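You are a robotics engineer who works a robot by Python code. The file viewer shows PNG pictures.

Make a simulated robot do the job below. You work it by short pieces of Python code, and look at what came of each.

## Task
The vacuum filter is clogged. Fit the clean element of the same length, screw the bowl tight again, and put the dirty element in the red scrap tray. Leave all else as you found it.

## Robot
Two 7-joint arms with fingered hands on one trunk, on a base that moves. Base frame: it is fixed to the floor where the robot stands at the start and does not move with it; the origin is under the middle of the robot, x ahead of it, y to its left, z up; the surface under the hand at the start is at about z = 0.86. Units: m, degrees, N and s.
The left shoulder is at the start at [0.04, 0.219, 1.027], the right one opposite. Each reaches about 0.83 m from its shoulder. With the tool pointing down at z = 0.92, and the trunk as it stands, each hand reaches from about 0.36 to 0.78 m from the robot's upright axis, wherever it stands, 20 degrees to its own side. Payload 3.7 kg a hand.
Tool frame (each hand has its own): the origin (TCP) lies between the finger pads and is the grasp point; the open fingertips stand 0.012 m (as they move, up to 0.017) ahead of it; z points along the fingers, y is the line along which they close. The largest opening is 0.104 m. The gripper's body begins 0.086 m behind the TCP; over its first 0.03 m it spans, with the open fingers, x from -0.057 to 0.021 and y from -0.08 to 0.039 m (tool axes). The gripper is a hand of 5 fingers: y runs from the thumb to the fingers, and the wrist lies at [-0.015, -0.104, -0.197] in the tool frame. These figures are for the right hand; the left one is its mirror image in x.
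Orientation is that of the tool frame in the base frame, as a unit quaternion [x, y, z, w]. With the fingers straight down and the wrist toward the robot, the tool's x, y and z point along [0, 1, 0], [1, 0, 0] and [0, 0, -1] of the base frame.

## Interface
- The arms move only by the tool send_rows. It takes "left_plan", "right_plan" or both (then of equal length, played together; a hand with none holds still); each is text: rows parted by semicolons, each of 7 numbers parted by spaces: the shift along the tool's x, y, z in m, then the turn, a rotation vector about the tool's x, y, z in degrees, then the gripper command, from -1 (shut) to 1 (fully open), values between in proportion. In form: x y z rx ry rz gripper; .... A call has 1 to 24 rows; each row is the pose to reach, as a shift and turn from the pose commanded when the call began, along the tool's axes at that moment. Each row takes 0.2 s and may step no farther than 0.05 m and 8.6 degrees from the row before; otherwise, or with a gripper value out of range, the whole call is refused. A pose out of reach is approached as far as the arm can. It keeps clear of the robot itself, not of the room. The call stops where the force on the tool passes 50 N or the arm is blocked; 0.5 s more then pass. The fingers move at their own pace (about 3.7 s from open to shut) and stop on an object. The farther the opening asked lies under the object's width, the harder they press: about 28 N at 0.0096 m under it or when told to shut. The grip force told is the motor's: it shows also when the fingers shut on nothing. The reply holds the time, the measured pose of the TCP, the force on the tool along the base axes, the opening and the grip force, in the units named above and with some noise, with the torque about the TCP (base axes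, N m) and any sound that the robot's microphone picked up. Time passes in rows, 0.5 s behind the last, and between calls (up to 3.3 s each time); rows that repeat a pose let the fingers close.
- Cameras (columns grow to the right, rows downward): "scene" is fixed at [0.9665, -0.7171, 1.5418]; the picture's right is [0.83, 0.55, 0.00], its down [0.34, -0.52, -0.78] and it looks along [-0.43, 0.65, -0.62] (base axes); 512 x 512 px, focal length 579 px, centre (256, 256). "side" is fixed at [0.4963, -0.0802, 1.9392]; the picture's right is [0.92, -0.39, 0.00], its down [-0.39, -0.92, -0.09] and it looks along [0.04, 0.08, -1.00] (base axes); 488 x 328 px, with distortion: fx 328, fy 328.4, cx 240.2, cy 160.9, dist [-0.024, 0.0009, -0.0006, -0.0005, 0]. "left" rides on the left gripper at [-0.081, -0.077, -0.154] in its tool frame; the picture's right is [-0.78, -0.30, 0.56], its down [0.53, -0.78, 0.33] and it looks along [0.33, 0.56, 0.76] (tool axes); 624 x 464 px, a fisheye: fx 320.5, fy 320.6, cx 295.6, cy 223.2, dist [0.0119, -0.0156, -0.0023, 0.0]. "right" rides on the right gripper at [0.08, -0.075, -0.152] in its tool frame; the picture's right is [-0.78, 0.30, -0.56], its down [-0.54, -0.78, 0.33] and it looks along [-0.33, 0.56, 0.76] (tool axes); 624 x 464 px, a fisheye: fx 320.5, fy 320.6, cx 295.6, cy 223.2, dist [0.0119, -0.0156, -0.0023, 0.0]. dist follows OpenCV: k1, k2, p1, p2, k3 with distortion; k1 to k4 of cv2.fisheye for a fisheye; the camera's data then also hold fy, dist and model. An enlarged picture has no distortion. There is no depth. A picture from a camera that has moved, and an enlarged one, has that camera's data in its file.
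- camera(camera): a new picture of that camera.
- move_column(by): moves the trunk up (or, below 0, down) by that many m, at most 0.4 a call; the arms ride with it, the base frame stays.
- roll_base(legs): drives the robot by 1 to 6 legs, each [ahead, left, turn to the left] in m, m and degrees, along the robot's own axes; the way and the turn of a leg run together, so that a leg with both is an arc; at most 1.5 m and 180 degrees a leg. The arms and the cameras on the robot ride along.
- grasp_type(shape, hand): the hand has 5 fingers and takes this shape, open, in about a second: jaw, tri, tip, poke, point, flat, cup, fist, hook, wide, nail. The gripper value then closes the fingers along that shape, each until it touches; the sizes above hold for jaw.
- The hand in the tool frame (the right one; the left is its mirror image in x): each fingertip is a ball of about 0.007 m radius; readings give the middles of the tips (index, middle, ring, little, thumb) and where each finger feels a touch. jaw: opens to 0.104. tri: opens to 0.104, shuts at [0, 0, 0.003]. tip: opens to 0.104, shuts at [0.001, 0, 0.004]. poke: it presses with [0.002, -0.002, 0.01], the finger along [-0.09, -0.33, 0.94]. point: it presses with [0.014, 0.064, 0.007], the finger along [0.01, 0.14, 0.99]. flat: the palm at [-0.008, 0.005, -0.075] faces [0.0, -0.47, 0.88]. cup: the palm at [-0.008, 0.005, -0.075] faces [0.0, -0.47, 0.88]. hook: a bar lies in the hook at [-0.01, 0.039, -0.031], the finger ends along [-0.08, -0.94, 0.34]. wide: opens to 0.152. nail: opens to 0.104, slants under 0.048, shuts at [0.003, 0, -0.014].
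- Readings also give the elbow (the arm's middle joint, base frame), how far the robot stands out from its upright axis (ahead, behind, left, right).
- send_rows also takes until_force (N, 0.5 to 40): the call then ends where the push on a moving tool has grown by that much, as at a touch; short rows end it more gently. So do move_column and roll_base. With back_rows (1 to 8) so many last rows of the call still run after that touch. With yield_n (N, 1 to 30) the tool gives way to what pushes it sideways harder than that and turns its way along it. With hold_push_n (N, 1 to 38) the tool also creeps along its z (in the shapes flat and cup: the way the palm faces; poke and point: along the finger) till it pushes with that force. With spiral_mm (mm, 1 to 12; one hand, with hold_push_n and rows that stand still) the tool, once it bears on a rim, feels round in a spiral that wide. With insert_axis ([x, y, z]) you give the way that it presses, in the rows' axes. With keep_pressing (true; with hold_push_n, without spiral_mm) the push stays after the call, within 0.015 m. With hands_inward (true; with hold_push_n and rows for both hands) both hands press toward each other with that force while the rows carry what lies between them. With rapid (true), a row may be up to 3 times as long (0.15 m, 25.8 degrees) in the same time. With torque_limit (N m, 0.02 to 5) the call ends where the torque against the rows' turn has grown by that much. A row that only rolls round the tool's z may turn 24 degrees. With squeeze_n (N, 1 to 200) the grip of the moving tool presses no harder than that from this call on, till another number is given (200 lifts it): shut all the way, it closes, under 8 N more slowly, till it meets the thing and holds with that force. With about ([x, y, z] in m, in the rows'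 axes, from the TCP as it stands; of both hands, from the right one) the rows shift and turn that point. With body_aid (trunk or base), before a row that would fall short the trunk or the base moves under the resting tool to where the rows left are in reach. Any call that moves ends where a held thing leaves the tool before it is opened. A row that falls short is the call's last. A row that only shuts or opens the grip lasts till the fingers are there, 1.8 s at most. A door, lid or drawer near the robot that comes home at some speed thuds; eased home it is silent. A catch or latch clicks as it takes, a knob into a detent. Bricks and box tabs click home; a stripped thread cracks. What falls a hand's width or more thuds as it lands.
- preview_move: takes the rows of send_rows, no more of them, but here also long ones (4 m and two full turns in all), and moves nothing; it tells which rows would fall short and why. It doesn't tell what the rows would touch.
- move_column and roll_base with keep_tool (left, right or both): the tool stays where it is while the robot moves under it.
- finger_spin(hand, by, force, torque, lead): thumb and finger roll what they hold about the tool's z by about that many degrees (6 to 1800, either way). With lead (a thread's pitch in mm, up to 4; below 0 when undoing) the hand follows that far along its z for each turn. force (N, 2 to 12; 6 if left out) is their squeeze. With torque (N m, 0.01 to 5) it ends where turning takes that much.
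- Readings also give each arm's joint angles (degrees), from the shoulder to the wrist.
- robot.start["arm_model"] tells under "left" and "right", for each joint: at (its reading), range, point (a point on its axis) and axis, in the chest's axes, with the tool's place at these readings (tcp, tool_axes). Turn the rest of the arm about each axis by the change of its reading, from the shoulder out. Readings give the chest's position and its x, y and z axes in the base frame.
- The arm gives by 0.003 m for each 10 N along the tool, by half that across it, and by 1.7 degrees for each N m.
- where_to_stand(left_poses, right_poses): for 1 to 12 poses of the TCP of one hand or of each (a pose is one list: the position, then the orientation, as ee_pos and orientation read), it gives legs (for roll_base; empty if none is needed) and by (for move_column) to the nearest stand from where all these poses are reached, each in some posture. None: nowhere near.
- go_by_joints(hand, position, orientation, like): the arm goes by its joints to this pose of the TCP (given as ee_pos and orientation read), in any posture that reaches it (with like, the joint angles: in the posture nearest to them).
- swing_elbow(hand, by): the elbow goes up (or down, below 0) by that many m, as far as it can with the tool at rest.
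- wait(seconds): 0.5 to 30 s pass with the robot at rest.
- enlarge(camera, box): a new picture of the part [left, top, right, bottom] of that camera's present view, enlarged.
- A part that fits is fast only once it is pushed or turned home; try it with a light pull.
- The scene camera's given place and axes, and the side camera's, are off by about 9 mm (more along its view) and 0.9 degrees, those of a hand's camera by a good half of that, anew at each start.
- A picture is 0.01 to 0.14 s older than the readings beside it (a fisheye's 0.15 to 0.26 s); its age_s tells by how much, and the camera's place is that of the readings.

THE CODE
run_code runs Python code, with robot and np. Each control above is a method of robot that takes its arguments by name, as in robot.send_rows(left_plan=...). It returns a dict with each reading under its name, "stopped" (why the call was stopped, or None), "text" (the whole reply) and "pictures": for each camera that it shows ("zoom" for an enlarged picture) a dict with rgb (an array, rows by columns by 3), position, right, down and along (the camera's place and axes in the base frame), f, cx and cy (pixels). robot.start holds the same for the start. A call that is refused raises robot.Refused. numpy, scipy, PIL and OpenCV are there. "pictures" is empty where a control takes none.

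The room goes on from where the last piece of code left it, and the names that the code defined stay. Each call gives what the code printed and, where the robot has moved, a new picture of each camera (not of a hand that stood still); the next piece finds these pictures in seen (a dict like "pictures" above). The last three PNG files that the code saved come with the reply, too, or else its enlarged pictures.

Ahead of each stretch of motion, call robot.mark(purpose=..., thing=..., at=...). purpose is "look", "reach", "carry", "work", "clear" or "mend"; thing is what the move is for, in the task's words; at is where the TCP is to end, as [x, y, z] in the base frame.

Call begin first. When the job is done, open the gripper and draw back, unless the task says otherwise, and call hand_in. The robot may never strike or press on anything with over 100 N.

Request:
begin()

```text
The code runs in /workdir/runs/start0.
time_s: 0.0
left_ee_pos: [0.5056, 0.3054, 1.122]
left_orientation: [0.707, 0.708, -0.001, -0.001]
left_wrist_force: [-0.2, -0.2, 0.3]
left_wrist_torque: [-0.01, 0.0, 0.01]
left_width: 0.1036
left_gripper_force: 0.0
left_shape: jaw
left_fingertips: [[-0.006, 0.0581, 0.0027], [0.0108, 0.0588, 0.0044], [0.0284, 0.0602, -0.0001], [0.0435, 0.057, -0.0184], [0.0007, -0.0589, 0.0021]]
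left_joint angles: [99.0, 43.6, -41.0, 85.7, 65.6, -115.2, 27.8]
left_elbow: [0.2729, 0.4279, 1.0807]
right_ee_pos: [0.4438, -0.1684, 1.0782]
right_orientation: [0.707, 0.708, 0.001, 0.0]
right_wrist_force: [0.1, 0.6, -1.7]
right_wrist_torque: [-0.01, -0.03, -0.03]
right_width: 0.1036
right_gripper_force: 0.2
right_shape: jaw
right_fingertips: [[0.0059, 0.0577, 0.003], [-0.0103, 0.0588, 0.0038], [-0.0282, 0.0599, -0.0002], [-0.0429, 0.0572, -0.0188], [-0.0005, -0.059, 0.0022]]
right_joint angles: [101.4, 38.6, -52.3, 108.3, 76.2, -115.2, 60.0]
right_elbow: [0.2917, -0.4062, 1.0886]
trunk travel left (down, up): [-0.264, 0.208]
robot x, y, heading: [-0.0022, 0.0006, 0.2]
stands out: [0.581, 0.413, 0.507, 0.481]
chest position: [0.0028, -0.0002, 1.0259]
chest axes: [[1.0, 0.0, -0.0017], [0.0, 1.0, -0.0004], [0.0017, 0.0004, 1.0]]
at 0 s; pictures: scene, right, left, side
```

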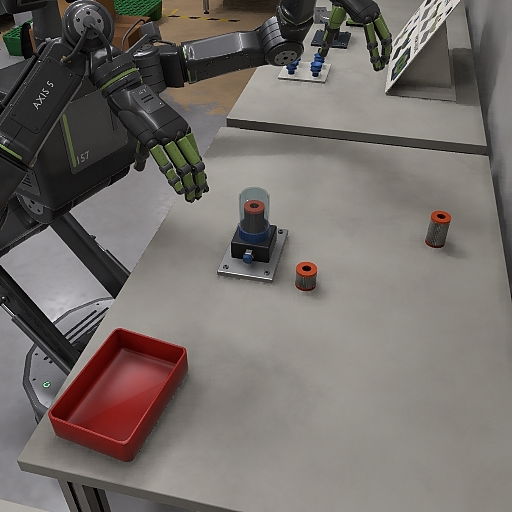

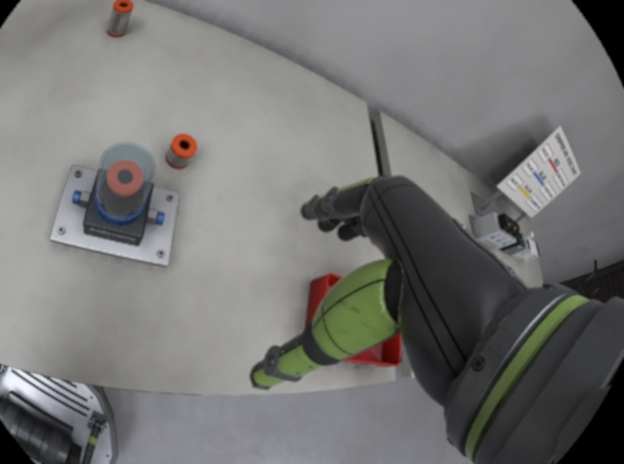

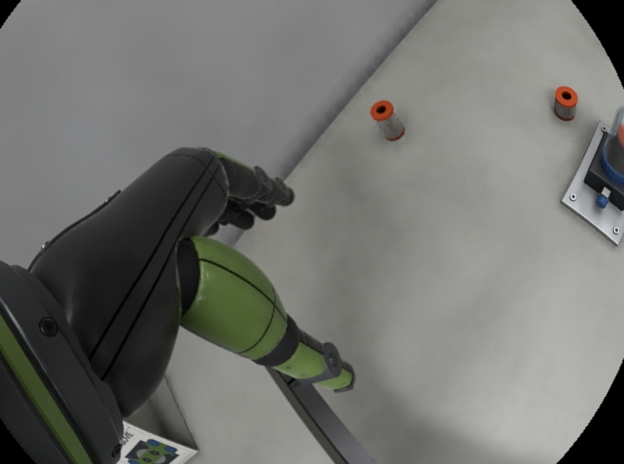

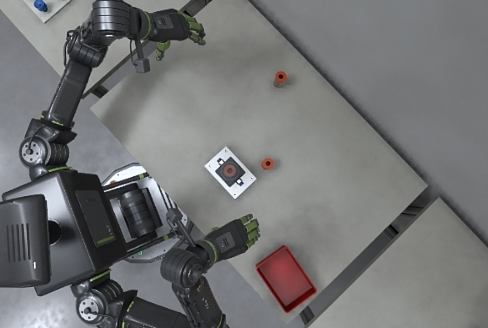

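```python
from PIL import Image
import json
print({k:(v if k not in('pictures',) else list(v)) for k,v in robot.start.items() if k!='text'})
def save(p,n): Image.fromarray(p['rgb']).save(n)
Z={}
Z['s1']=robot.enlarge(camera='scene',box=[205,175,325,295])['pictures']['zoom']
Z['s2']=robot.enlarge(camera='scene',box=[395,185,481,271])['pictures']['zoom']
Z['t1']=robot.enlarge(camera='side',box=[195,125,285,215])['pictures']['zoom']
for k in Z:
    save(Z[k],k+'.png'); print(k,{a:b for a,b in Z[k].items() if a!='rgb'},Z[k]['rgb'].shape)
```

```text
{'stopped': None, 'time_s': 0.0, 'left_ee_pos': [0.5056, 0.3054, 1.122], 'left_orientation': [0.707, 0.708, -0.001, -0.001], 'left_wrist_force': [-0.2, -0.2, 0.3], 'left_wrist_torque': [-0.01, 0.0, 0.01], 'left_width': 0.1036, 'left_gripper_force': 0.0, 'left_shape': 'jaw', 'left_fingertips': [[-0.006, 0.0581, 0.0027], [0.0108, 0.0588, 0.0044], [0.0284, 0.0602, -0.0001], [0.0435, 0.057, -0.0184], [0.0007, -0.0589, 0.0021]], 'left_joint angles': [99.0, 43.6, -41.0, 85.7, 65.6, -115.2, 27.8], 'left_elbow': [0.2729, 0.4279, 1.0807], 'right_ee_pos': [0.4438, -0.1684, 1.0782], 'right_orientation': [0.707, 0.708, 0.001, 0.0], 'right_wrist_force': [0.1, 0.6, -1.7], 'right_wrist_torque': [-0.01, -0.03, -0.03], 'right_width': 0.1036, 'right_gripper_force': 0.2, 'right_shape': 'jaw', 'right_fingertips': [[0.0059, 0.0577, 0.003], [-0.0103, 0.0588, 0.0038], [-0.0282, 0.0599, -0.0002], [-0.0429, 0.0572, -0.0188], [-0.0005, -0.059, 0.0022]], 'right_joint angles': [101.4, 38.6, -52.3, 108.3, 76.2, -115.2, 60.0], 'right_elbow': [0.2917, -0.4062, 1.0886], 'trunk travel left (down, up)': [-0.264, 0.208], 'robot x, y, heading': [-0.0022, 0.0006, 0.2], 'stands out': [0.581, 0.413, 0.507, 0.481], 'chest position': [0.0028, -0.0002, 1.0259], 'chest axes':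 [[1.0, 0.0, -0.0017], [0.0, 1.0, -0.0004], [0.0017, 0.0004, 1.0]], 'pictures': ['scene', 'right', 'left', 'side'], 'arm_model': {'left': {'at': [99.02, 43.61, -41.02, 85.7, 65.64, -115.25, 27.83], 'range': [[-66.0, 170.0], [-23.0, 147.0], [-147.0, 147.0], [2.0, 144.0], [-164.0, 164.0], [-115.0, 115.0], [-172.0, 172.0]], 'point': [[0.0383, 0.1502, 0.0007], [0.0383, 0.2187, 0.0007], [0.1063, 0.2843, 0.0117], [0.2716, 0.428, 0.0536], [0.3209, 0.4028, 0.1317], [0.3966, 0.3187, 0.2956], [0.4298, 0.3187, 0.2517]], 'axis': [[0.0, -1.0, -0.0004], [-0.1585, -0.0004, 0.9874], [-0.7149, -0.6897, -0.115], [0.6179, -0.546, -0.5658], [-0.38, 0.4225, -0.8228], [-0.3722, -0.8842, -0.2822], [-0.6038, -0.0002, 0.7971]], 'slides': [False, False, False, False, False, False, False], 'tcp': [0.5015, 0.3038, 0.0986], 'tool_axes': [[0.0, 1.0, 0.0003], [1.0, 0.0, 0.0025], [0.0025, 0.0003, -1.0]]}, 'right': {'at': [101.41, 38.59, -52.32, 108.31, 76.25, -115.24, 59.98], 'range': [[-66.0, 170.0], [-23.0, 147.0], [-147.0, 147.0], [2.0, 144.0], [-164.0, 164.0], [-115.0, 115.0], [-172.0, 172.0]], 'point': [[0.0383, -0.1511, 0.0006], [0.0383, -0.2196, 0.0006], [0.1111, -0.2789, 0.0154], [0.2885, -0.4051, 0.0639], [0.3149, -0.3397, 0.1287], [0.3354, -0.1838, 0.2509], [0.3686, -0.1837, 0.207]], 'axis': [[0.0, -1.0, -0.0004], [0.1995, 0.0004, -0.9799], [0.7659, -0.6238, 0.1557], [-0.5315, -0.4781, 0.6992], [0.1027, 0.783, 0.6135], [0.6904, -0.5002, 0.5227], [0.604, 0.0007, -0.797]], 'slides': [False, False, False, False, False, False, False], 'tcp': [0.4403, -0.1686, 0.0539], 'tool_axes': [[-0.0005, 1.0, 0.0005], [1.0, 0.0005, 0.0027], [0.0027, 0.0005, -1.0]]}}}
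s1 {'position': array([ 0.9665, -0.7171,  1.5418]), 'right': array([0.8348, 0.5505, 0.    ]), 'down': array([ 0.3433, -0.5207, -0.7817]), 'along': array([-0.4303,  0.6526, -0.6237]), 'f': 2469.1, 'cx': 217.6, 'cy': 345.6, 'age_s': 0.071} (512, 512, 3)
s2 {'position': array([ 0.9665, -0.7171,  1.5418]), 'right': array([0.8348, 0.5505, 0.    ]), 'down': array([ 0.3433, -0.5207, -0.7817]), 'along': array([-0.4303,  0.6526, -0.6237]), 'f': 3445.3, 'cx': -827.5, 'cy': 422.7, 'age_s': 0.071} (512, 512, 3)
t1 {'position': array([ 0.4963, -0.0802,  1.9392]), 'right': array([ 0.9202, -0.3915,  0.    ]), 'down': array([-0.3899, -0.9165, -0.0896]), 'along': array([ 0.0351,  0.0824, -0.996 ]), 'f': 1192.5, 'cx': 244.5, 'cy': 130.5, 'age_s': 0.071} (327, 488, 3)
at 0 s; pictures: s1.png, s2.png, t1.png
```

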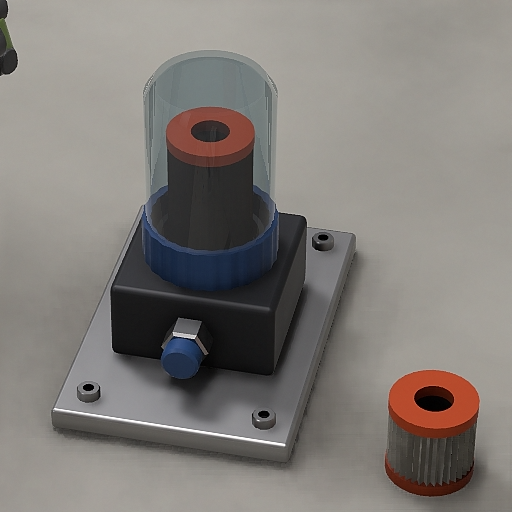

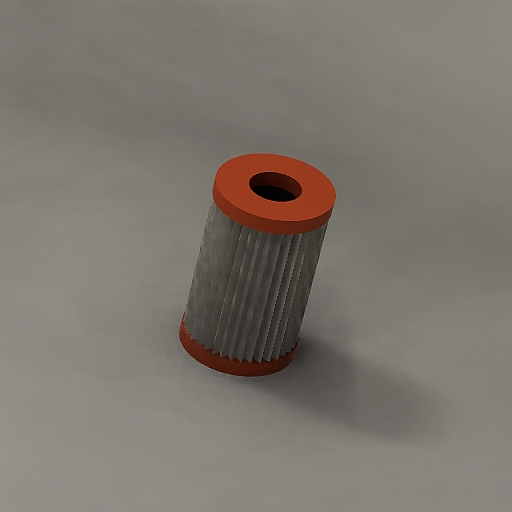

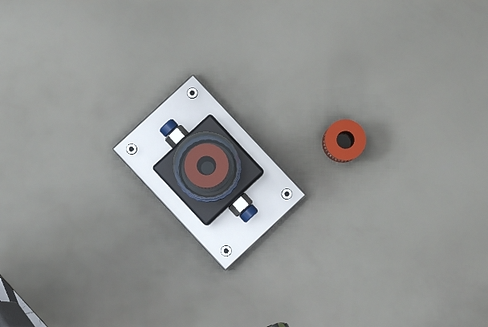

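```python
Z['r1']=robot.enlarge(camera='right',box=[40,115,220,275])['pictures']['zoom']
Z['r2']=robot.enlarge(camera='right',box=[80,0,160,60])['pictures']['zoom']
Z['l1']=robot.enlarge(camera='left',box=[340,80,440,160])['pictures']['zoom']
Z['l2']=robot.enlarge(camera='left',box=[500,70,624,250])['pictures']['zoom']
Z['t2']=robot.enlarge(camera='side',box=[240,50,322,105])['pictures']['zoom']
for k in ['r1','r2','l1','l2','t2']:
    print(k,{a:b for a,b in Z[k].items() if a!='rgb'},Z[k]['rgb'].shape)
for k in ['r2','l2','t2','r1','l1']:save(Z[k],k+'.png')
for k,p in robot.start['pictures'].items(): print(k,{a:b for a,b in p.items() if a!='rgb'})
```

```text
r1 {'position': array([ 0.3695, -0.0864,  1.2295]), 'right': array([ 0.2976, -0.7749,  0.5577]), 'down': array([-0.776 , -0.5366, -0.3314]), 'along': array([ 0.5561, -0.3341, -0.761 ]), 'f': 739.8, 'cx': 802.0, 'cy': 403.9, 'age_s': 0.194} (624, 624, 3)
r2 {'position': array([ 0.3695, -0.0864,  1.2295]), 'right': array([ 0.2976, -0.7749,  0.5577]), 'down': array([-0.776 , -0.5366, -0.3314]), 'along': array([ 0.5561, -0.3341, -0.761 ]), 'f': 1193.7, 'cx': 1216.9, 'cy': 1298.2, 'age_s': 0.194} (624, 624, 3)
l1 {'position': array([0.4284, 0.222 , 1.2768]), 'right': array([-0.2954, -0.7769, -0.556 ]), 'down': array([-0.7771,  0.5339, -0.3331]), 'along': array([ 0.5556,  0.3337, -0.7615]), 'f': 1643.1, 'cx': -232.2, 'cy': 901.3, 'age_s': 0.204} (624, 624, 3)
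l2 {'position': array([0.4284, 0.222 , 1.2768]), 'right': array([-0.2954, -0.7769, -0.556 ]), 'down': array([-0.7771,  0.5339, -0.3331]), 'along': array([ 0.5556,  0.3337, -0.7615]), 'f': 273.5, 'cx': 37.3, 'cy': 586.3, 'age_s': 0.204} (624, 624, 3)
t2 {'position': array([ 0.4963, -0.0802,  1.9392]), 'right': array([ 0.9202, -0.3915,  0.    ]), 'down': array([-0.3899, -0.9165, -0.0896]), 'along': array([ 0.0351,  0.0824, -0.996 ]), 'f': 1940.9, 'cx': 1.4, 'cy': 657.8, 'age_s': 0.071} (327, 488, 3)
scene {'position': array([ 0.9665, -0.7171,  1.5418]), 'right': array([0.8348, 0.5505, 0.    ]), 'down': array([ 0.3433, -0.5207, -0.7817]), 'along': array([-0.4303,  0.6526, -0.6237]), 'f': 578.7, 'cx': 256.0, 'cy': 256.0, 'age_s': 0.071}
right {'position': array([ 0.3695, -0.0864,  1.2295]), 'right': array([ 0.2976, -0.7749,  0.5577]), 'down': array([-0.776 , -0.5366, -0.3314]), 'along': array([ 0.5561, -0.3341, -0.761 ]), 'f': 320.5, 'cx': 295.6, 'cy': 223.2, 'fy': 320.6, 'dist': array([ 0.0119, -0.0156, -0.0023,  0.    ]), 'model': 'fisheye', 'age_s': 0.194}
left {'position': array([0.4284, 0.222 , 1.2768]), 'right': array([-0.2954, -0.7769, -0.556 ]), 'down': array([-0.7771,  0.5339, -0.3331]), 'along': array([ 0.5556,  0.3337, -0.7615]), 'f': 320.5, 'cx': 295.6, 'cy': 223.2, 'fy': 320.6, 'dist': array([ 0.0119, -0.0156, -0.0023,  0.    ]), 'model': 'fisheye', 'age_s': 0.204}
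side {'position': array([ 0.4963, -0.0802,  1.9392]), 'right': array([ 0.9202, -0.3915,  0.    ]), 'down': array([-0.3899, -0.9165, -0.0896]), 'along': array([ 0.0351,  0.0824, -0.996 ]), 'f': 328.0, 'cx': 240.2, 'cy': 160.9, 'fy': 328.4, 'dist': array([-0.024 ,  0.0009, -0.0006, -0.0005,  0.    ]), 'model': 'radial', 'age_s': 0.071}
at 0 s; pictures: t2.png, r1.png, l1.png
```

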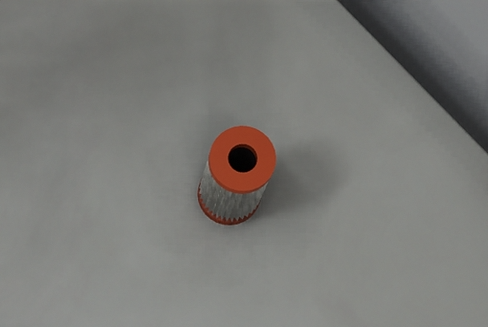

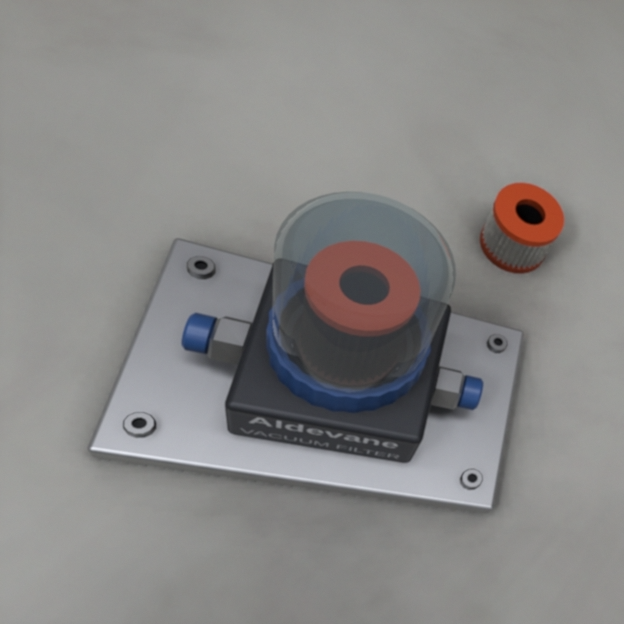

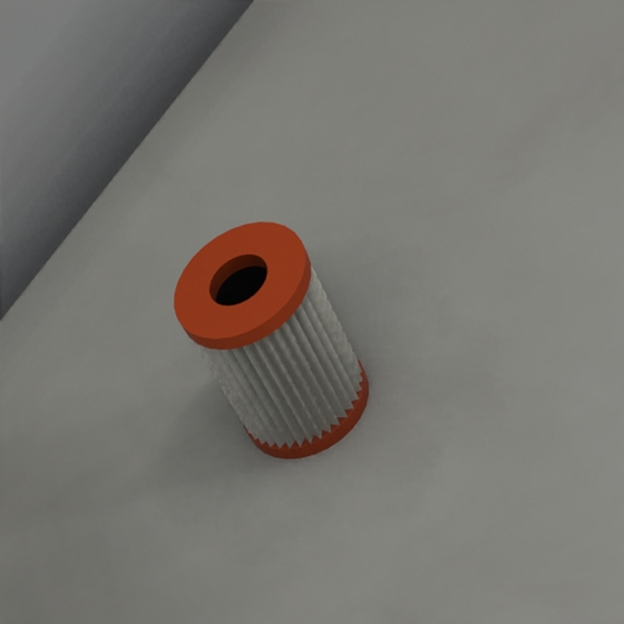

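View /workdir/runs/start0/l2.png

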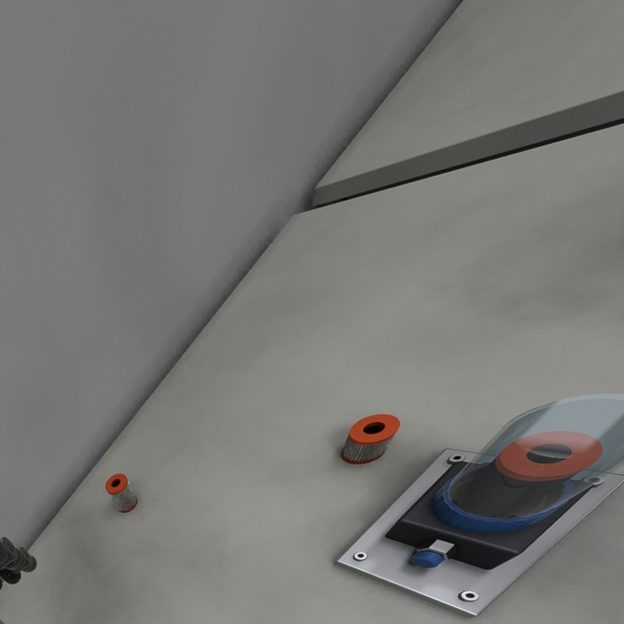

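View /workdir/runs/start0/r2.png

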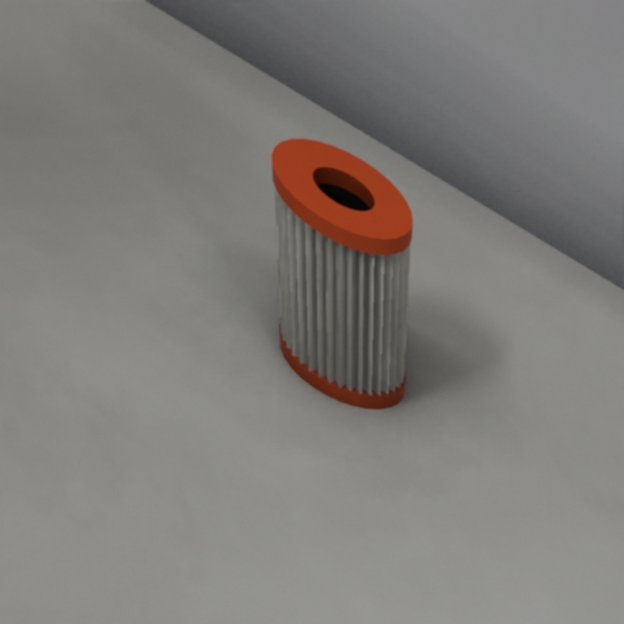

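```python
from scipy.optimize import least_squares
from scipy.spatial.transform import Rotation as Rot
import cv2
def camR(p): 
    M=np.array([p['right'],p['down'],p['along']]).T
    u,s,vt=np.linalg.svd(M); return u@vt
def proj(p,X,c=np.zeros(6)):
    R=camR(p); pos=np.array(p['position'])+R@c[:3]; R=R@Rot.from_rotvec(c[3:]).as_matrix()
    q=(np.atleast_2d(X)-pos)@R
    if p.get('model')=='fisheye':
        r=np.hypot(q[:,0],q[:,1]); th=np.arctan2(r,q[:,2]); d=p['dist']
        td=th*(1+d[0]*th**2+d[1]*th**4+d[2]*th**6+d[3]*th**8)
        o=np.c_[p['f']*td*q[:,0]/r+p['cx'],p['fy']*td*q[:,1]/r+p['cy']]
    else:
        x=q[:,0]/q[:,2]; y=q[:,1]/q[:,2]
        if p.get('model')=='radial':
            d=p['dist']; r2=x*x+y*y; k=1+d[0]*r2+d[1]*r2*r2
            x,y=x*k+2*d[2]*x*y+d[3]*(r2+2*x*x),y*k+d[2]*(r2+2*y*y)+2*d[3]*x*y
        o=np.c_[p['f']*x+p['cx'],p.get('fy',p['f'])*y+p['cy']]
    return o if np.ndim(X)>1 else o[0]
obs={'dirty':{'s1':(210,131),'t1':(206,165),'r1':(364,285),'l2':(549,454)},
'short':{'s1':(434,398),'t1':(345,139),'r1':(530,211),'l2':(374,428)},
'long':{'s2':(275,186),'t2':(242,158),'r2':(344,189),'l1':(238.5,279.5)},
'A':{'r1':(201,265),'s1':(323,238),'t1':(192,93),'l2':(360,555)},
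'B':{'r1':(498,342),'s1':(263,414),'t1':(287,194),'l2':(457,458)},
'C':{'r1':(139,423),'t1':(131,149),'l2':(470,595)},
'D':{'r1':(472,478),'s1':(88,387),'t1':(226,251),'l2':(596,480)}}
names=list(obs); cams='strl'
def res(v):
    C={c:v[6*i:6*i+6] for i,c in enumerate(cams)}; P=v[24:].reshape(-1,3); r=[]
    for n,X in zip(names,P):
        for k,uv in obs[n].items(): r+=list((proj(Z[k],X,C[k[0]])-uv)/1.0)
    for c in cams:
        s=1 if c in 'st' else .55
        r+=list(C[c][:3]/(np.array([.005,.005,.008])*s))+list(C[c][3:]/np.radians(.55*s))
    return np.array(r)
v0=np.r_[np.zeros(24),np.tile([.5,0,.9],len(names))]
so=least_squares(res,v0); CC={c:so.x[6*i:6*i+6] for i,c in enumerate(cams)}
PT=dict(zip(names,so.x[24:].reshape(-1,3)))
np.set_printoptions(precision=4,suppress=True,linewidth=150)
print(CC);print(PT);print(np.round(so.fun,1))
cov=np.linalg.inv(so.jac.T@so.jac);print(np.sqrt(np.diag(cov))[24:].reshape(-1,3))
def onz(p,uv,z,c=np.zeros(6)):
    s=least_squares(lambda v:proj(p,np.r_[v,z],c)-uv,[.5,0]);return np.r_[s.x,z]
```

```text
{'s': array([-0.0023,  0.0047,  0.006 , -0.0158, -0.0032, -0.0018]), 't': array([ 0.0038,  0.0033,  0.0032, -0.0061,  0.0123, -0.0065]), 'r': array([ 0.0031, -0.0018, -0.0107, -0.0006,  0.0035,  0.0064]), 'l': array([ 0.0004,  0.0024,  0.0081, -0.0067, -0.0027, -0.0017])}
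{'dirty': array([ 0.5017, -0.0286,  0.9641]), 'short': array([ 0.6231, -0.05  ,  0.8943]), 'long': array([0.7677, 0.1886, 0.9175]), 'A': array([0.5154, 0.0419, 0.8713]), 'B': array([ 0.5583, -0.074 ,  0.872 ]), 'C': array([0.446, 0.016, 0.872]), 'D': array([ 0.4888, -0.1   ,  0.8725])}
[-0.6  0.2  0.3  0.6 -0.2 -0.6 -0.1  0.  -0.1 -0.   0.  -0.   0.   0.  -0.3 -0.1 -0.1  0.1 -0.1 -0.1  0.2 -0.1  0.   0.1  0.   0.2  0.4 -0.1  0.2
 -0.1  0.4  0.4 -0.1  0.   0.4  0.2 -0.6 -0.3  0.5 -0.3 -0.1 -0.   0.5  0.2  0.1  0.2  0.3  0.6  0.1 -0.3 -0.2 -0.1 -0.5 -0.3 -0.5  0.9  0.7 -1.6
 -0.3 -0.2  0.8  0.7  0.4 -0.6  1.3 -0.7  1.1 -0.7 -2.4 -0.1  0.7  1.2  0.2  0.9  1.8 -1.3 -0.5 -0.3]
[[0.0025 0.0022 0.0036]
 [0.0029 0.0023 0.0039]
 [0.0036 0.0027 0.0041]
 [0.0027 0.0023 0.0043]
 [0.0028 0.0024 0.0041]
 [0.0026 0.0023 0.0041]
 [0.0027 0.0024 0.0041]]
at 0 s; pictures: none, as the robot has not moved
```

```python
def circ(c,z,r,n=120):
    a=np.linspace(0,2*np.pi,n);return np.c_[c[0]+r*np.cos(a),c[1]+r*np.sin(a),np.full(n,z)]
def overlay(p,curves,c=np.zeros(6),sc=2):
    im=cv2.resize(p['rgb'],None,fx=sc,fy=sc,interpolation=cv2.INTER_CUBIC).copy()
    for cu in curves:
        for u,v in proj(p,cu,c): 
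            if abs(u)<5000 and abs(v)<5000: cv2.circle(im,(int(round(u*sc)),int(round(v*sc))),1,(0,255,0),-1)
    return im
def fitcirc(pts,c0,z0,r0,free=False):
    def f(v):
        c=v[2:4] if free else c0
        o=[]
        for k,uv in pts:
            cu=proj(Z[k],circ(c,v[0],v[1],2000),CC[k[0]]);o.append(np.min(np.linalg.norm(cu-uv,axis=1)))
        return o
    s=least_squares(f,[z0,r0]+(list(c0[:2]) if free else []),diff_step=1e-4);return s.x,s.fun
F=PT['dirty']
print('bowl top',fitcirc([('s1',(210,50)),('s1',(143,92)),('s1',(278,92)),('r1',(355,192)),('r1',(274,252)),('r1',(455,275))],F,1.0,.025))
print('dirty top',fitcirc([('s1',(210,107)),('s1',(166,131)),('s1',(255,131)),('r1',(358,241)),('r1',(305,280)),('r1',(419,290))],F,.964,.017))
print('collar bottom',fitcirc([('s1',(210,291)),('s1',(144,250)),('s1',(278,250)),('r1',(355,411))],F,.9,.027))
print('collar top',fitcirc([('s1',(210,256)),('s1',(142,222)),('s1',(279,222)),('r1',(266,335))],F,.915,.027))
print('long bottom',fitcirc([('s2',(245,376)),('s2',(179,333)),('l1',(292,458)),('l1',(369,390)),('r2',(375,408))],PT['long'],.86,.017))
print('long top',fitcirc([('s2',(270,153)),('s2',(215,181)),('s2',(336,192)),('l1',(263,222)),('l1',(174,303))],PT['long'],.917,.017))
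print('short bottom',fitcirc([('s1',(430,496)),('s1',(385,463)),('r1',(518,272))],PT['short'],.86,.017))
def tri(o):
    s=least_squares(lambda X:np.concatenate([proj(Z[k],X,CC[k[0]])-uv for k,uv in o.items()]),[.5,0,.9]);return s.x,s.fun
print('block corner D',tri({'s1':(112,288),'r1':(420,441),'t1':(207,225)}))
print('block corner B',tri({'s1':(275,309),'r1':(451,305),'t1':(263,171)}))
print('block corner A',tri({'s1':(306,215),'t1':(210,115)}))
Z['s0']=robot.start['pictures']['scene'];Z['t0']=robot.start['pictures']['side']
for a,b in [((117,328),(256,265)),((187,347),(285,244)),((128,446),(317,291)),((49,415),(287,313))]:
    print('tray',tri({'s0':a,'t0':b}))
for uv in [(90,108),(428,187),(289,327),(247,0)]: print('table',onz(Z['t0'],uv,.86,CC['t']))
for uv in [(19,463),(222,127),(489,155)]: print('table',onz(Z['s0'],uv,.86,CC['s']))
```

```text
bowl top (array([0.9844, 0.0266]), array([3.2546, 0.0987, 2.402 , 3.856 , 0.1278, 0.2229]))
dirty top (array([0.9639, 0.0178]), array([0.0401, 0.4567, 1.7322, 0.3037, 0.8783, 0.2034]))
collar bottom (array([0.9039, 0.028 ]), array([0.574 , 0.7262, 1.71  , 1.3978]))
collar top (array([0.9221, 0.0286]), array([0.2709, 0.1964, 1.4813, 0.8333]))
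long bottom (array([0.8574, 0.0178]), array([1.0164, 0.2105, 0.0149, 0.0813, 1.1061]))
long top (array([0.9174, 0.018 ]), array([0.0446, 0.3276, 0.6682, 0.4707, 0.1385]))
short bottom (array([0.8579, 0.0177]), array([0.4818, 0.3464, 1.0388]))
block corner D (array([ 0.4823, -0.0724,  0.9033]), array([-0.1318,  0.1475,  0.1702, -0.2751, -0.6248, -0.1288]))
block corner B (array([ 0.546 , -0.0484,  0.904 ]), array([-1.9673,  0.8834, -0.5334, -2.0534,  0.6414, -0.3516]))
block corner A (array([0.5223, 0.0146, 0.9036]), array([-0.3695,  0.0233,  0.4091, -0.6291]))
tray (array([ 0.459 , -0.3314,  0.8999]), array([ 1.1801,  0.0636, -1.0504,  2.187 ]))
tray (array([ 0.5702, -0.3044,  0.9016]), array([ 0.4922,  0.0023, -0.5075,  0.9246]))
tray (array([ 0.6099, -0.4708,  0.9015]), array([-0.4034, -0.0176,  0.4443, -0.9045]))
tray (array([ 0.4966, -0.495 ,  0.9049]), array([-0.1071, -0.0104,  0.0986, -0.2351]))
table [0.1525 0.3493 0.86  ]
table [ 1.0884 -0.3277  0.86  ]
table [ 0.4846 -0.556   0.86  ]
table [0.783  0.4976 0.86  ]
table [ 0.4882 -0.5496  0.86  ]
table [0.157  0.3416 0.86  ]
table [0.7571 0.5711 0.86  ]
at 0 s; pictures: none, as the robot has not moved
```

```python
Z['s3']=robot.enlarge(camera='scene',box=[215,178,295,258])['pictures']['zoom']
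Z['r3']=robot.enlarge(camera='right',box=[75,135,175,235])['pictures']['zoom']
Z['t3']=robot.enlarge(camera='side',box=[200,150,260,190])['pictures']['zoom']
cs=[circ(F,.985,.0265,60),circ(F,.904,.028,60)]
Image.fromarray(overlay(Z['s3'],cs,CC['s'])).save('a.png')
Image.fromarray(overlay(Z['r3'],cs,CC['r'])).save('b.png')
Image.fromarray(overlay(Z['t3'],cs,CC['t'])).save('c.png')
```

```text
at 0 s; pictures: a.png, b.png, c.png
```

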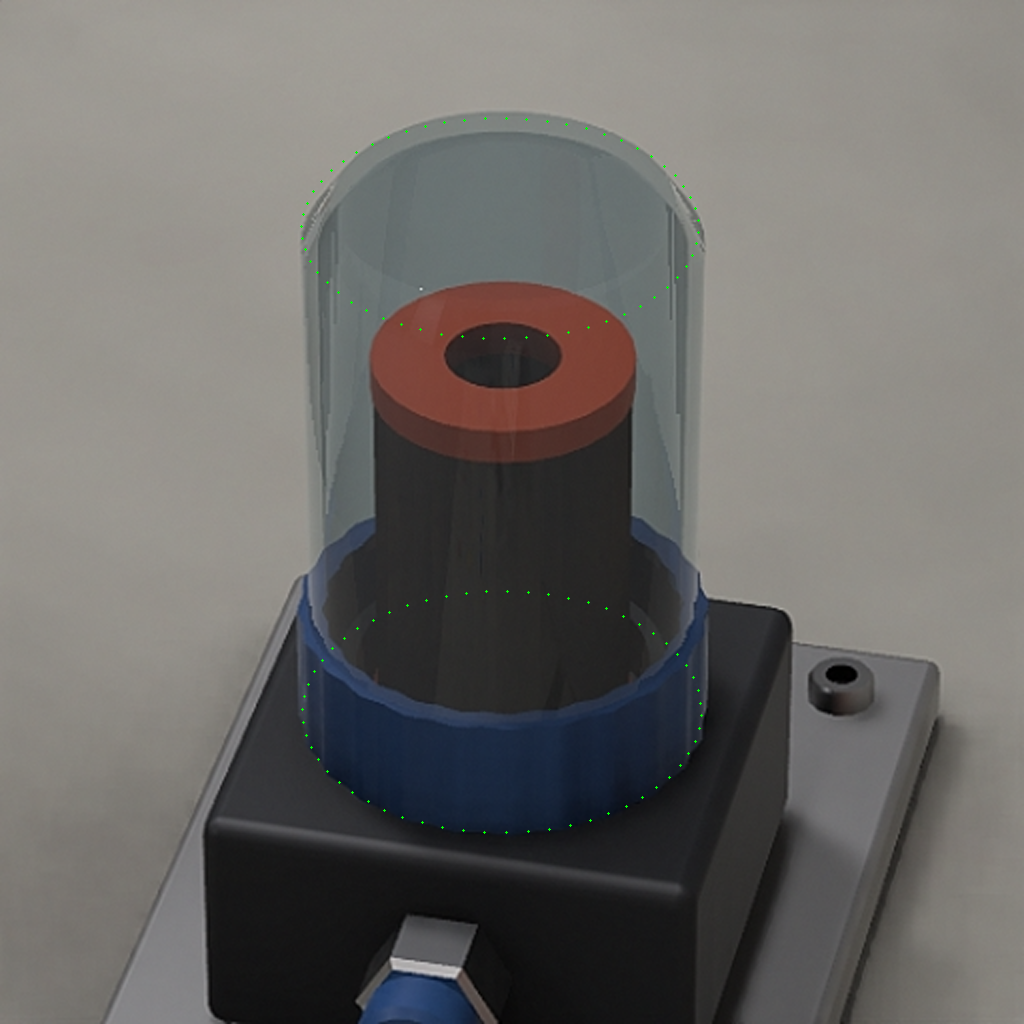

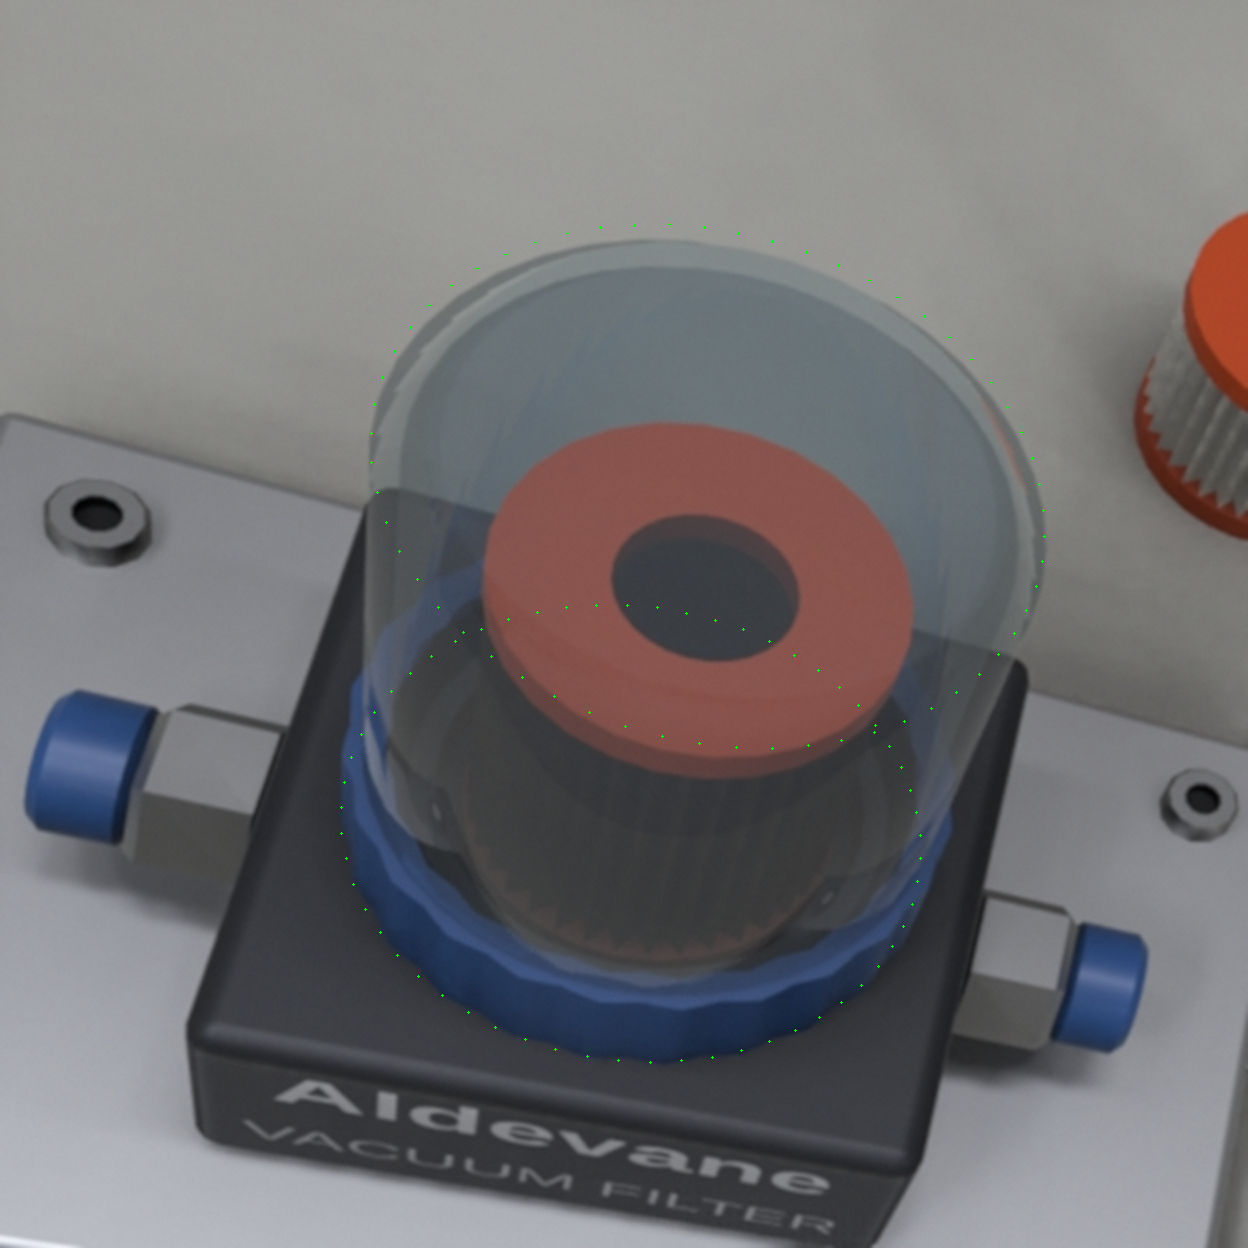

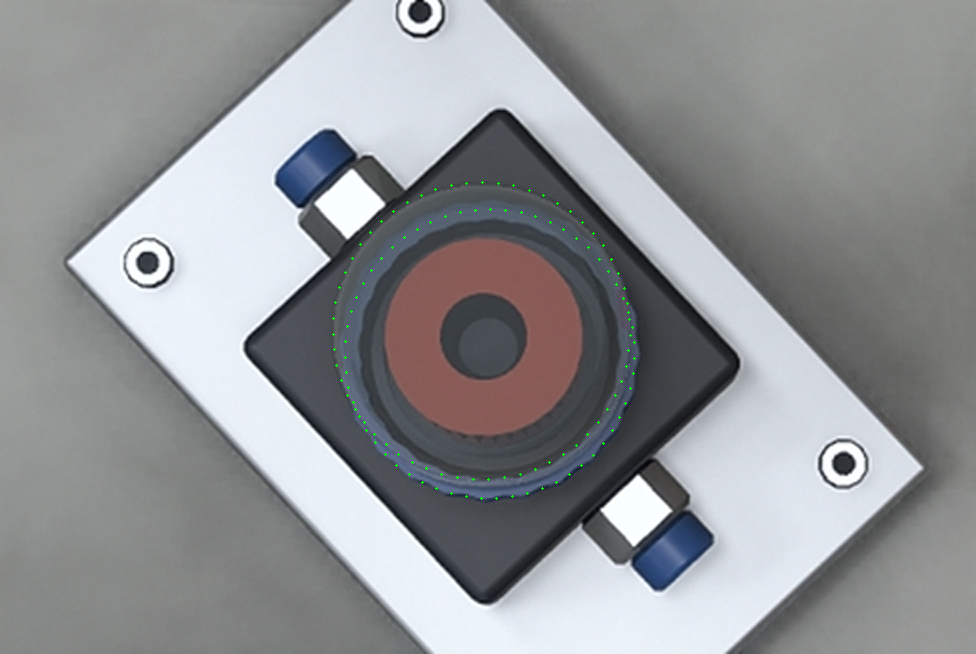

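```python
R0=np.array([[0,1,0],[1,0,0],[0,0,-1.]]).T
def RY(yaw): return Rot.from_euler('z',yaw,degrees=True).as_matrix()@R0
AM=robot.start['arm_model']
def fk(h,q):
    m=AM[h];R=np.eye(3);t=np.zeros(3);pts=[]
    for i in range(7):
        a=np.array(m['axis'][i]);a=a/np.linalg.norm(a);p=np.array(m['point'][i]);pts.append(R@p+t)
        Ri=Rot.from_rotvec(a*np.radians(q[i]-m['at'][i])).as_matrix()
        t=R@(p-Ri@p)+t;R=R@Ri
    return R@np.array(m['tcp'])+t,R@np.array(m['tool_axes']).T,pts
def ik(h,p,R,q0,cz=1.026,w=2e-5):
    rg=np.array(AM[h]['range']);p=np.array(p)-[0.0028,0,cz]
    def f(q):
        a,b,_=fk(h,q);return np.r_[a-p,.2*Rot.from_matrix(b@R.T).as_rotvec(),w*(q-q0)]
    s=least_squares(f,np.clip(q0,rg[:,0]+.01,rg[:,1]-.01),bounds=(rg[:,0],rg[:,1]));return s.x,np.linalg.norm(s.fun[:6])
for h in ['right','left']:
  for cz in [1.026,1.13,1.22]:
    out=[]
    for sg in (1,-1):
        q=np.array(AM[h]['at'])
        for y in range(0,271,15):
            q2,e=ik(h,[F[0],F[1],.965],RY(sg*y),q,cz)
            if e>.002:break
            q=q2
        out.append((sg*(y-15),q.round(0)))
    print(h,cz,out)
CMD={h:(np.array(robot.start[h+'_ee_pos']),Rot.from_quat(robot.start[h+'_orientation']).as_matrix()) for h in('left','right')}
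def rowtxt(h,poses):
    p0,Rc=CMD[h];o=[]
    for p,R,g in poses:
        d=Rc.T@(np.array(p)-p0);rv=Rot.from_matrix(Rc.T@R).as_rotvec(degrees=True)
        o.append(' '.join('%.5f'%v for v in d)+' '+' '.join('%.3f'%v for v in rv)+' %.3f'%g)
    return '; '.join(o)
for h in ['right','left']:
  for sg in(1,-1):
    r=robot.preview_move(**{h+'_plan':rowtxt(h,[([F[0],F[1],.965],RY(sg*y),1) for y in range(0,180,15)])});print(h,sg,r['text'])
```

```text
right 1.026 [(150, array([ 103.,    2.,  -90.,   35.,  134., -115., -105.])), (-105, array([ 123.,  -14., -131.,   48.,  128., -115.,  148.]))]
right 1.13 [(180, array([ 102.,  -10., -128.,   28.,  151., -115., -146.])), (-135, array([ 108.,  -18., -141.,   36.,  143., -114.,  172.]))]
right 1.22 [(210, array([  90.,  -14., -118.,   26.,  121., -115., -172.])), (-135, array([  99.,  -19., -147.,   34.,  143., -106.,  172.]))]
left 1.026 [(90, array([ 121.,  -21., -123.,   42.,  117., -115.,  137.])), (-150, array([ 107.,  -13., -117.,   17.,  158., -115., -112.]))]
left 1.13 [(105, array([ 105.,  -22., -120.,   37.,  112., -115.,  155.])), (-165, array([  96.,  -17., -118.,   13.,  148., -115., -130.]))]
left 1.22 [(105, array([  88.,  -20., -105.,   36.,   88., -115.,  158.])), (-150, array([  77.,   -7.,  -65.,   31.,   96., -107., -110.]))]
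right 1 right hand would fall short: row 12 (row 12: joint 5, 6 at its end (1 is at the shoulder); short by 0.001 m and 8.0 degrees; the last pose is in reach with the trunk moved by 0.05 m; with body_aid the robot looks for a place from which the rows are in reach)
right fingertips at the last pose, as now bent (base frame): [[0.443, -0.019, 0.963], [0.447, -0.003, 0.962], [0.451, 0.014, 0.965], [0.457, 0.028, 0.984], [0.558, -0.044, 0.963]]
right -1 right hand would fall short: row 9, 10, 11, 12 (row 9: joint 3, 6 at its end (1 is at the shoulder); short by 0.0 m and 7.0 degrees; the last pose is in reach with the trunk moved by 0.15 m; with body_aid the robot looks for a place from which the rows are in reach)
right fingertips at the last pose, as now bent (base frame): [[0.446, -0.049, 0.963], [0.441, -0.033, 0.962], [0.437, -0.017, 0.966], [0.435, -0.002, 0.985], [0.558, -0.013, 0.963]]
left 1 left hand would fall short: row 5, 6, 7, 8, 9, 10, 11, 12 (row 5: the arm would meet the other arm; short by 0.0 m and 6.0 degrees; no clear posture reaches the last pose from here; it does with the base 0.1 m ahead and 0.0 to the left; it does with the tool turned by [-8.0, -29.0, 0.0] degrees about the base axes; with body_aid the robot looks for a place from which the rows are in reach)
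left fingertips at the last pose, as now bent (base frame): [[0.446, -0.009, 0.963], [0.44, -0.025, 0.962], [0.435, -0.041, 0.966], [0.434, -0.056, 0.985], [0.557, -0.045, 0.964]]
left -1 left hand would fall short: row 12 (row 12: joint 6 at its end (1 is at the shoulder); short by 0.0 m and 17.0 degrees; the last pose is in reach with the trunk moved by 0.15 m; with body_aid the robot looks for a place from which the rows are in reach)
left fingertips at the last pose, as now bent (base frame): [[0.443, -0.039, 0.963], [0.446, -0.056, 0.962], [0.45, -0.072, 0.966], [0.456, -0.086, 0.985], [0.557, -0.015, 0.964]]
at 0 s; pictures: scene, side
```

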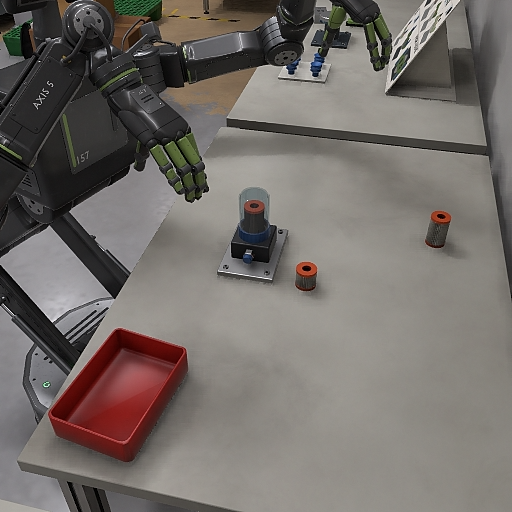

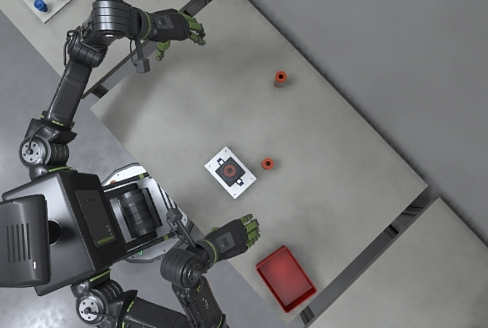

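```python
Z['t4']=robot.enlarge(camera='side',box=[0,70,300,328])['pictures']['zoom'];save(Z['t4'],'a.png')
Z['s4']=robot.enlarge(camera='scene',box=[0,60,260,512])['pictures']['zoom'];save(Z['s4'],'b.png')
Z['r4']=robot.enlarge(camera='right',box=[0,330,220,464])['pictures']['zoom'];save(Z['r4'],'c.png')
print('chest front',[onz(Z['t0'],uv,1.05,CC['t']) for uv in [(97,175),(127,258)]])
print('base front',[onz(Z['t0'],uv,.25,CC['t']) for uv in [(105,180),(135,163),(130,262),(165,255)]])
print('base front',[onz(Z['s0'],uv,.25,CC['s']) for uv in [(112,298),(70,308),(25,360),(24,390),(38,422)]])
def ikb(h,p,yaw,base,q,cz):
    bx,by,bh=base;Rb=Rot.from_euler('z',bh,degrees=True).as_matrix()
    return ik(h,Rb.T@(np.array(p)-[bx,by,0]),RY(yaw-bh),q,cz)
L=PT['long'];TR=np.array([.534,-.40,.93])
for base in [(.085,.03,20),(.09,.0,22),(.075,.0,28),(.07,.02,26)]:
  for cz in [1.13,1.2]:
    print(base,cz,'u',base[0]*.938+base[1]*.346)
    for z in(.965,1.05):
      out=[]
      for sg in (1,-1):
        q=np.array(AM['left']['at'])
        for y in range(0,200,10):
            q2,e=ikb('left',[F[0],F[1],z],-30+sg*y,base,q,cz)
            if e>.002:break
            q=q2
        out.append((-30+sg*(y-10),q.round(0)))
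      print('  L',z,out)
    for n,p,y in [('clean',[L[0],L[1],.895],25),('dirty',[F[0],F[1],.945],25),('dirty up',[F[0],F[1],1.02],25),('tray',TR,0)]:
        q,e=ikb('right',p,y,base,np.array(AM['right']['at']),cz);print('  R',n,q.round(0),round(e,4))
```

```text
chest front [array([0.1667, 0.0933, 1.05  ]), array([ 0.1618, -0.1425,  1.05  ])]
base front [array([-0.1042,  0.214 ,  0.25  ]), array([0.0695, 0.2361, 0.25  ]), array([-0.1356, -0.2192,  0.25  ]), array([ 0.0398, -0.2549,  0.25  ])]
base front [array([-0.1674,  0.1488,  0.25  ]), array([-0.2451,  0.0426,  0.25  ]), array([-0.192 , -0.1757,  0.25  ]), array([-0.1087, -0.2471,  0.25  ]), array([ 0.004 , -0.2944,  0.25  ])]
(0.085, 0.03, 20) 1.13 u 0.09011
  L 0.965 [(30, array([  84.,  -22.,  -80.,   85.,   47., -115.,  104.])), (-140, array([ 92., -23., -85.,  40., 125., -97., -93.]))]
  L 1.05 [(30, array([  99.,  -22.,  -75.,   81.,   60., -115.,  103.])), (-130, array([  92.,  -23.,  -60.,   43.,  108., -105.,  -75.]))]
  R clean [ 79.  13. -73.  53.  51. -64.  37.] 0.0
  R dirty [ 70.  65. -65. 144.  56. -89.  70.] 0.0
  R dirty up [ 80.  61. -55. 141.  71. -98.  67.] 0.0
  R tray [101. 124. -96. 120.  76. -61.  18.] 0.0
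(0.085, 0.03, 20) 1.2 u 0.09011
  L 0.965 [(30, array([  68.,  -22.,  -81.,   85.,   29., -115.,   99.])), (-140, array([ 83., -23., -87.,  40., 119., -93., -96.]))]
  L 1.05 [(30, array([  87.,  -22.,  -79.,   85.,   49., -115.,  104.])), (-140, array([ 95., -23., -87.,  40., 129., -97., -93.]))]
  R clean [ 73.  11. -75.  48.  48. -56.  37.] 0.0
  R dirty [ 61.  65. -74. 142.  40. -81.  72.] 0.0
  R dirty up [ 71.  64. -64. 144.  57. -89.  69.] 0.0
  R tray [  92.  122. -106.  118.   68.  -43.   24.] 0.0
(0.09, 0.0, 22) 1.13 u 0.08442
  L 0.965 [(40, array([  90.,  -21.,  -84.,   85.,   56., -115.,  115.])), (-140, array([  80.,  -23.,  -61.,   45.,   98., -109.,  -89.]))]
  L 1.05 [(50, array([ 116.,  -23.,  -89.,   76.,   85., -108.,  122.])), (-140, array([  97.,  -23.,  -72.,   38.,  121., -108.,  -89.]))]
  R clean [ 79.  11. -73.  51.  50. -64.  39.] 0.0
  R dirty [ 70.  59. -65. 144.  54. -94.  74.] 0.0001
  R dirty up [  80.   56.  -56.  141.   70. -103.   73.] 0.0
  R tray [102. 127. -96. 126.  73. -62.  23.] 0.0
(0.09, 0.0, 22) 1.2 u 0.08442
  L 0.965 [(40, array([  76.,  -21.,  -87.,   85.,   42., -115.,  113.])), (-140, array([  74.,  -22.,  -68.,   45.,   97., -103.,  -93.]))]
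  L 1.05 [(40, array([  92.,  -21.,  -83.,   85.,   58., -115.,  115.])), (-140, array([  83.,  -23.,  -62.,   45.,  101., -109.,  -88.]))]
  R clean [ 73.   9. -76.  46.  48. -56.  39.] 0.0
  R dirty [ 61.  60. -74. 143.  38. -86.  76.] 0.0
  R dirty up [ 71.  59. -65. 144.  55. -95.  74.] 0.0
  R tray [  91.  125. -106.  124.   63.  -45.   31.] 0.0
(0.075, 0.0, 28) 1.13 u 0.07035
  L 0.965 [(20, array([  77.,  -23.,  -75.,   87.,   37., -110.,   84.])), (-120, array([ 90., -23., -81.,  44., 120., -90., -80.]))]
  L 1.05 [(30, array([114., -23., -86.,  78.,  77., -97., 102.])), (-110, array([ 91., -23., -61.,  47., 105., -96., -62.]))]
  R clean [ 78.  20. -72.  56.  50. -65.  40.] 0.0
  R dirty [ 75.  69. -69. 144.  57. -89.  75.] 0.0067
  R dirty up [  81.   66.  -56.  143.   72. -100.   72.] 0.0
  R tray [107. 135. -95. 124.  73. -67.  18.] 0.0
(0.075, 0.0, 28) 1.2 u 0.07035
  L 0.965 [(20, array([  62.,  -22.,  -77.,   87.,   22., -107.,   80.])), (-120, array([ 81., -23., -82.,  44., 113., -87., -83.]))]
  L 1.05 [(20, array([  80.,  -23.,  -75.,   86.,   40., -110.,   85.])), (-120, array([ 93., -23., -83.,  43., 125., -90., -80.]))]
  R clean [ 72.  19. -74.  52.  47. -58.  41.] 0.0
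  R dirty [ 62.  70. -76. 144.  39. -82.  79.] 0.0017
  R dirty up [ 75.  69. -68. 144.  59. -90.  74.] 0.0065
  R tray [  98.  134. -107.  122.   65.  -48.   24.] 0.0
(0.07, 0.02, 26) 1.13 u 0.07257999999999999
  L 0.965 [(20, array([  87.,  -23.,  -82.,   84.,   49., -103.,   93.])), (-110, array([ 78., -23., -60.,  51.,  93., -93., -63.]))]
  L 1.05 [(20, array([ 102.,  -23.,  -77.,   79.,   62., -103.,   91.])), (-110, array([ 94., -23., -66.,  45., 111., -93., -63.]))]
  R clean [ 78.  20. -72.  55.  51. -65.  38.] 0.0
  R dirty [ 73.  72. -68. 144.  57. -86.  71.] 0.0034
  R dirty up [ 81.  68. -56. 142.  72. -96.  68.] 0.0
  R tray [106. 131. -96. 120.  74. -65.  15.] 0.0
(0.07, 0.02, 26) 1.2 u 0.07257999999999999
  L 0.965 [(20, array([  69.,  -23.,  -82.,   83.,   30., -105.,   87.])), (-110, array([ 71., -22., -66.,  51.,  91., -88., -68.]))]
  L 1.05 [(20, array([  90.,  -23.,  -81.,   83.,   51., -103.,   93.])), (-110, array([ 81., -23., -61.,  51.,  96., -93., -63.]))]
  R clean [ 72.  18. -74.  51.  48. -57.  39.] 0.0
  R dirty [ 62.  72. -76. 144.  39. -78.  75.] 0.0
  R dirty up [ 74.  72. -67. 144.  58. -86.  71.] 0.0031
  R tray [  97.  130. -107.  118.   68.  -47.   20.] 0.0
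at 0 s; pictures: a.png, b.png, c.png
```

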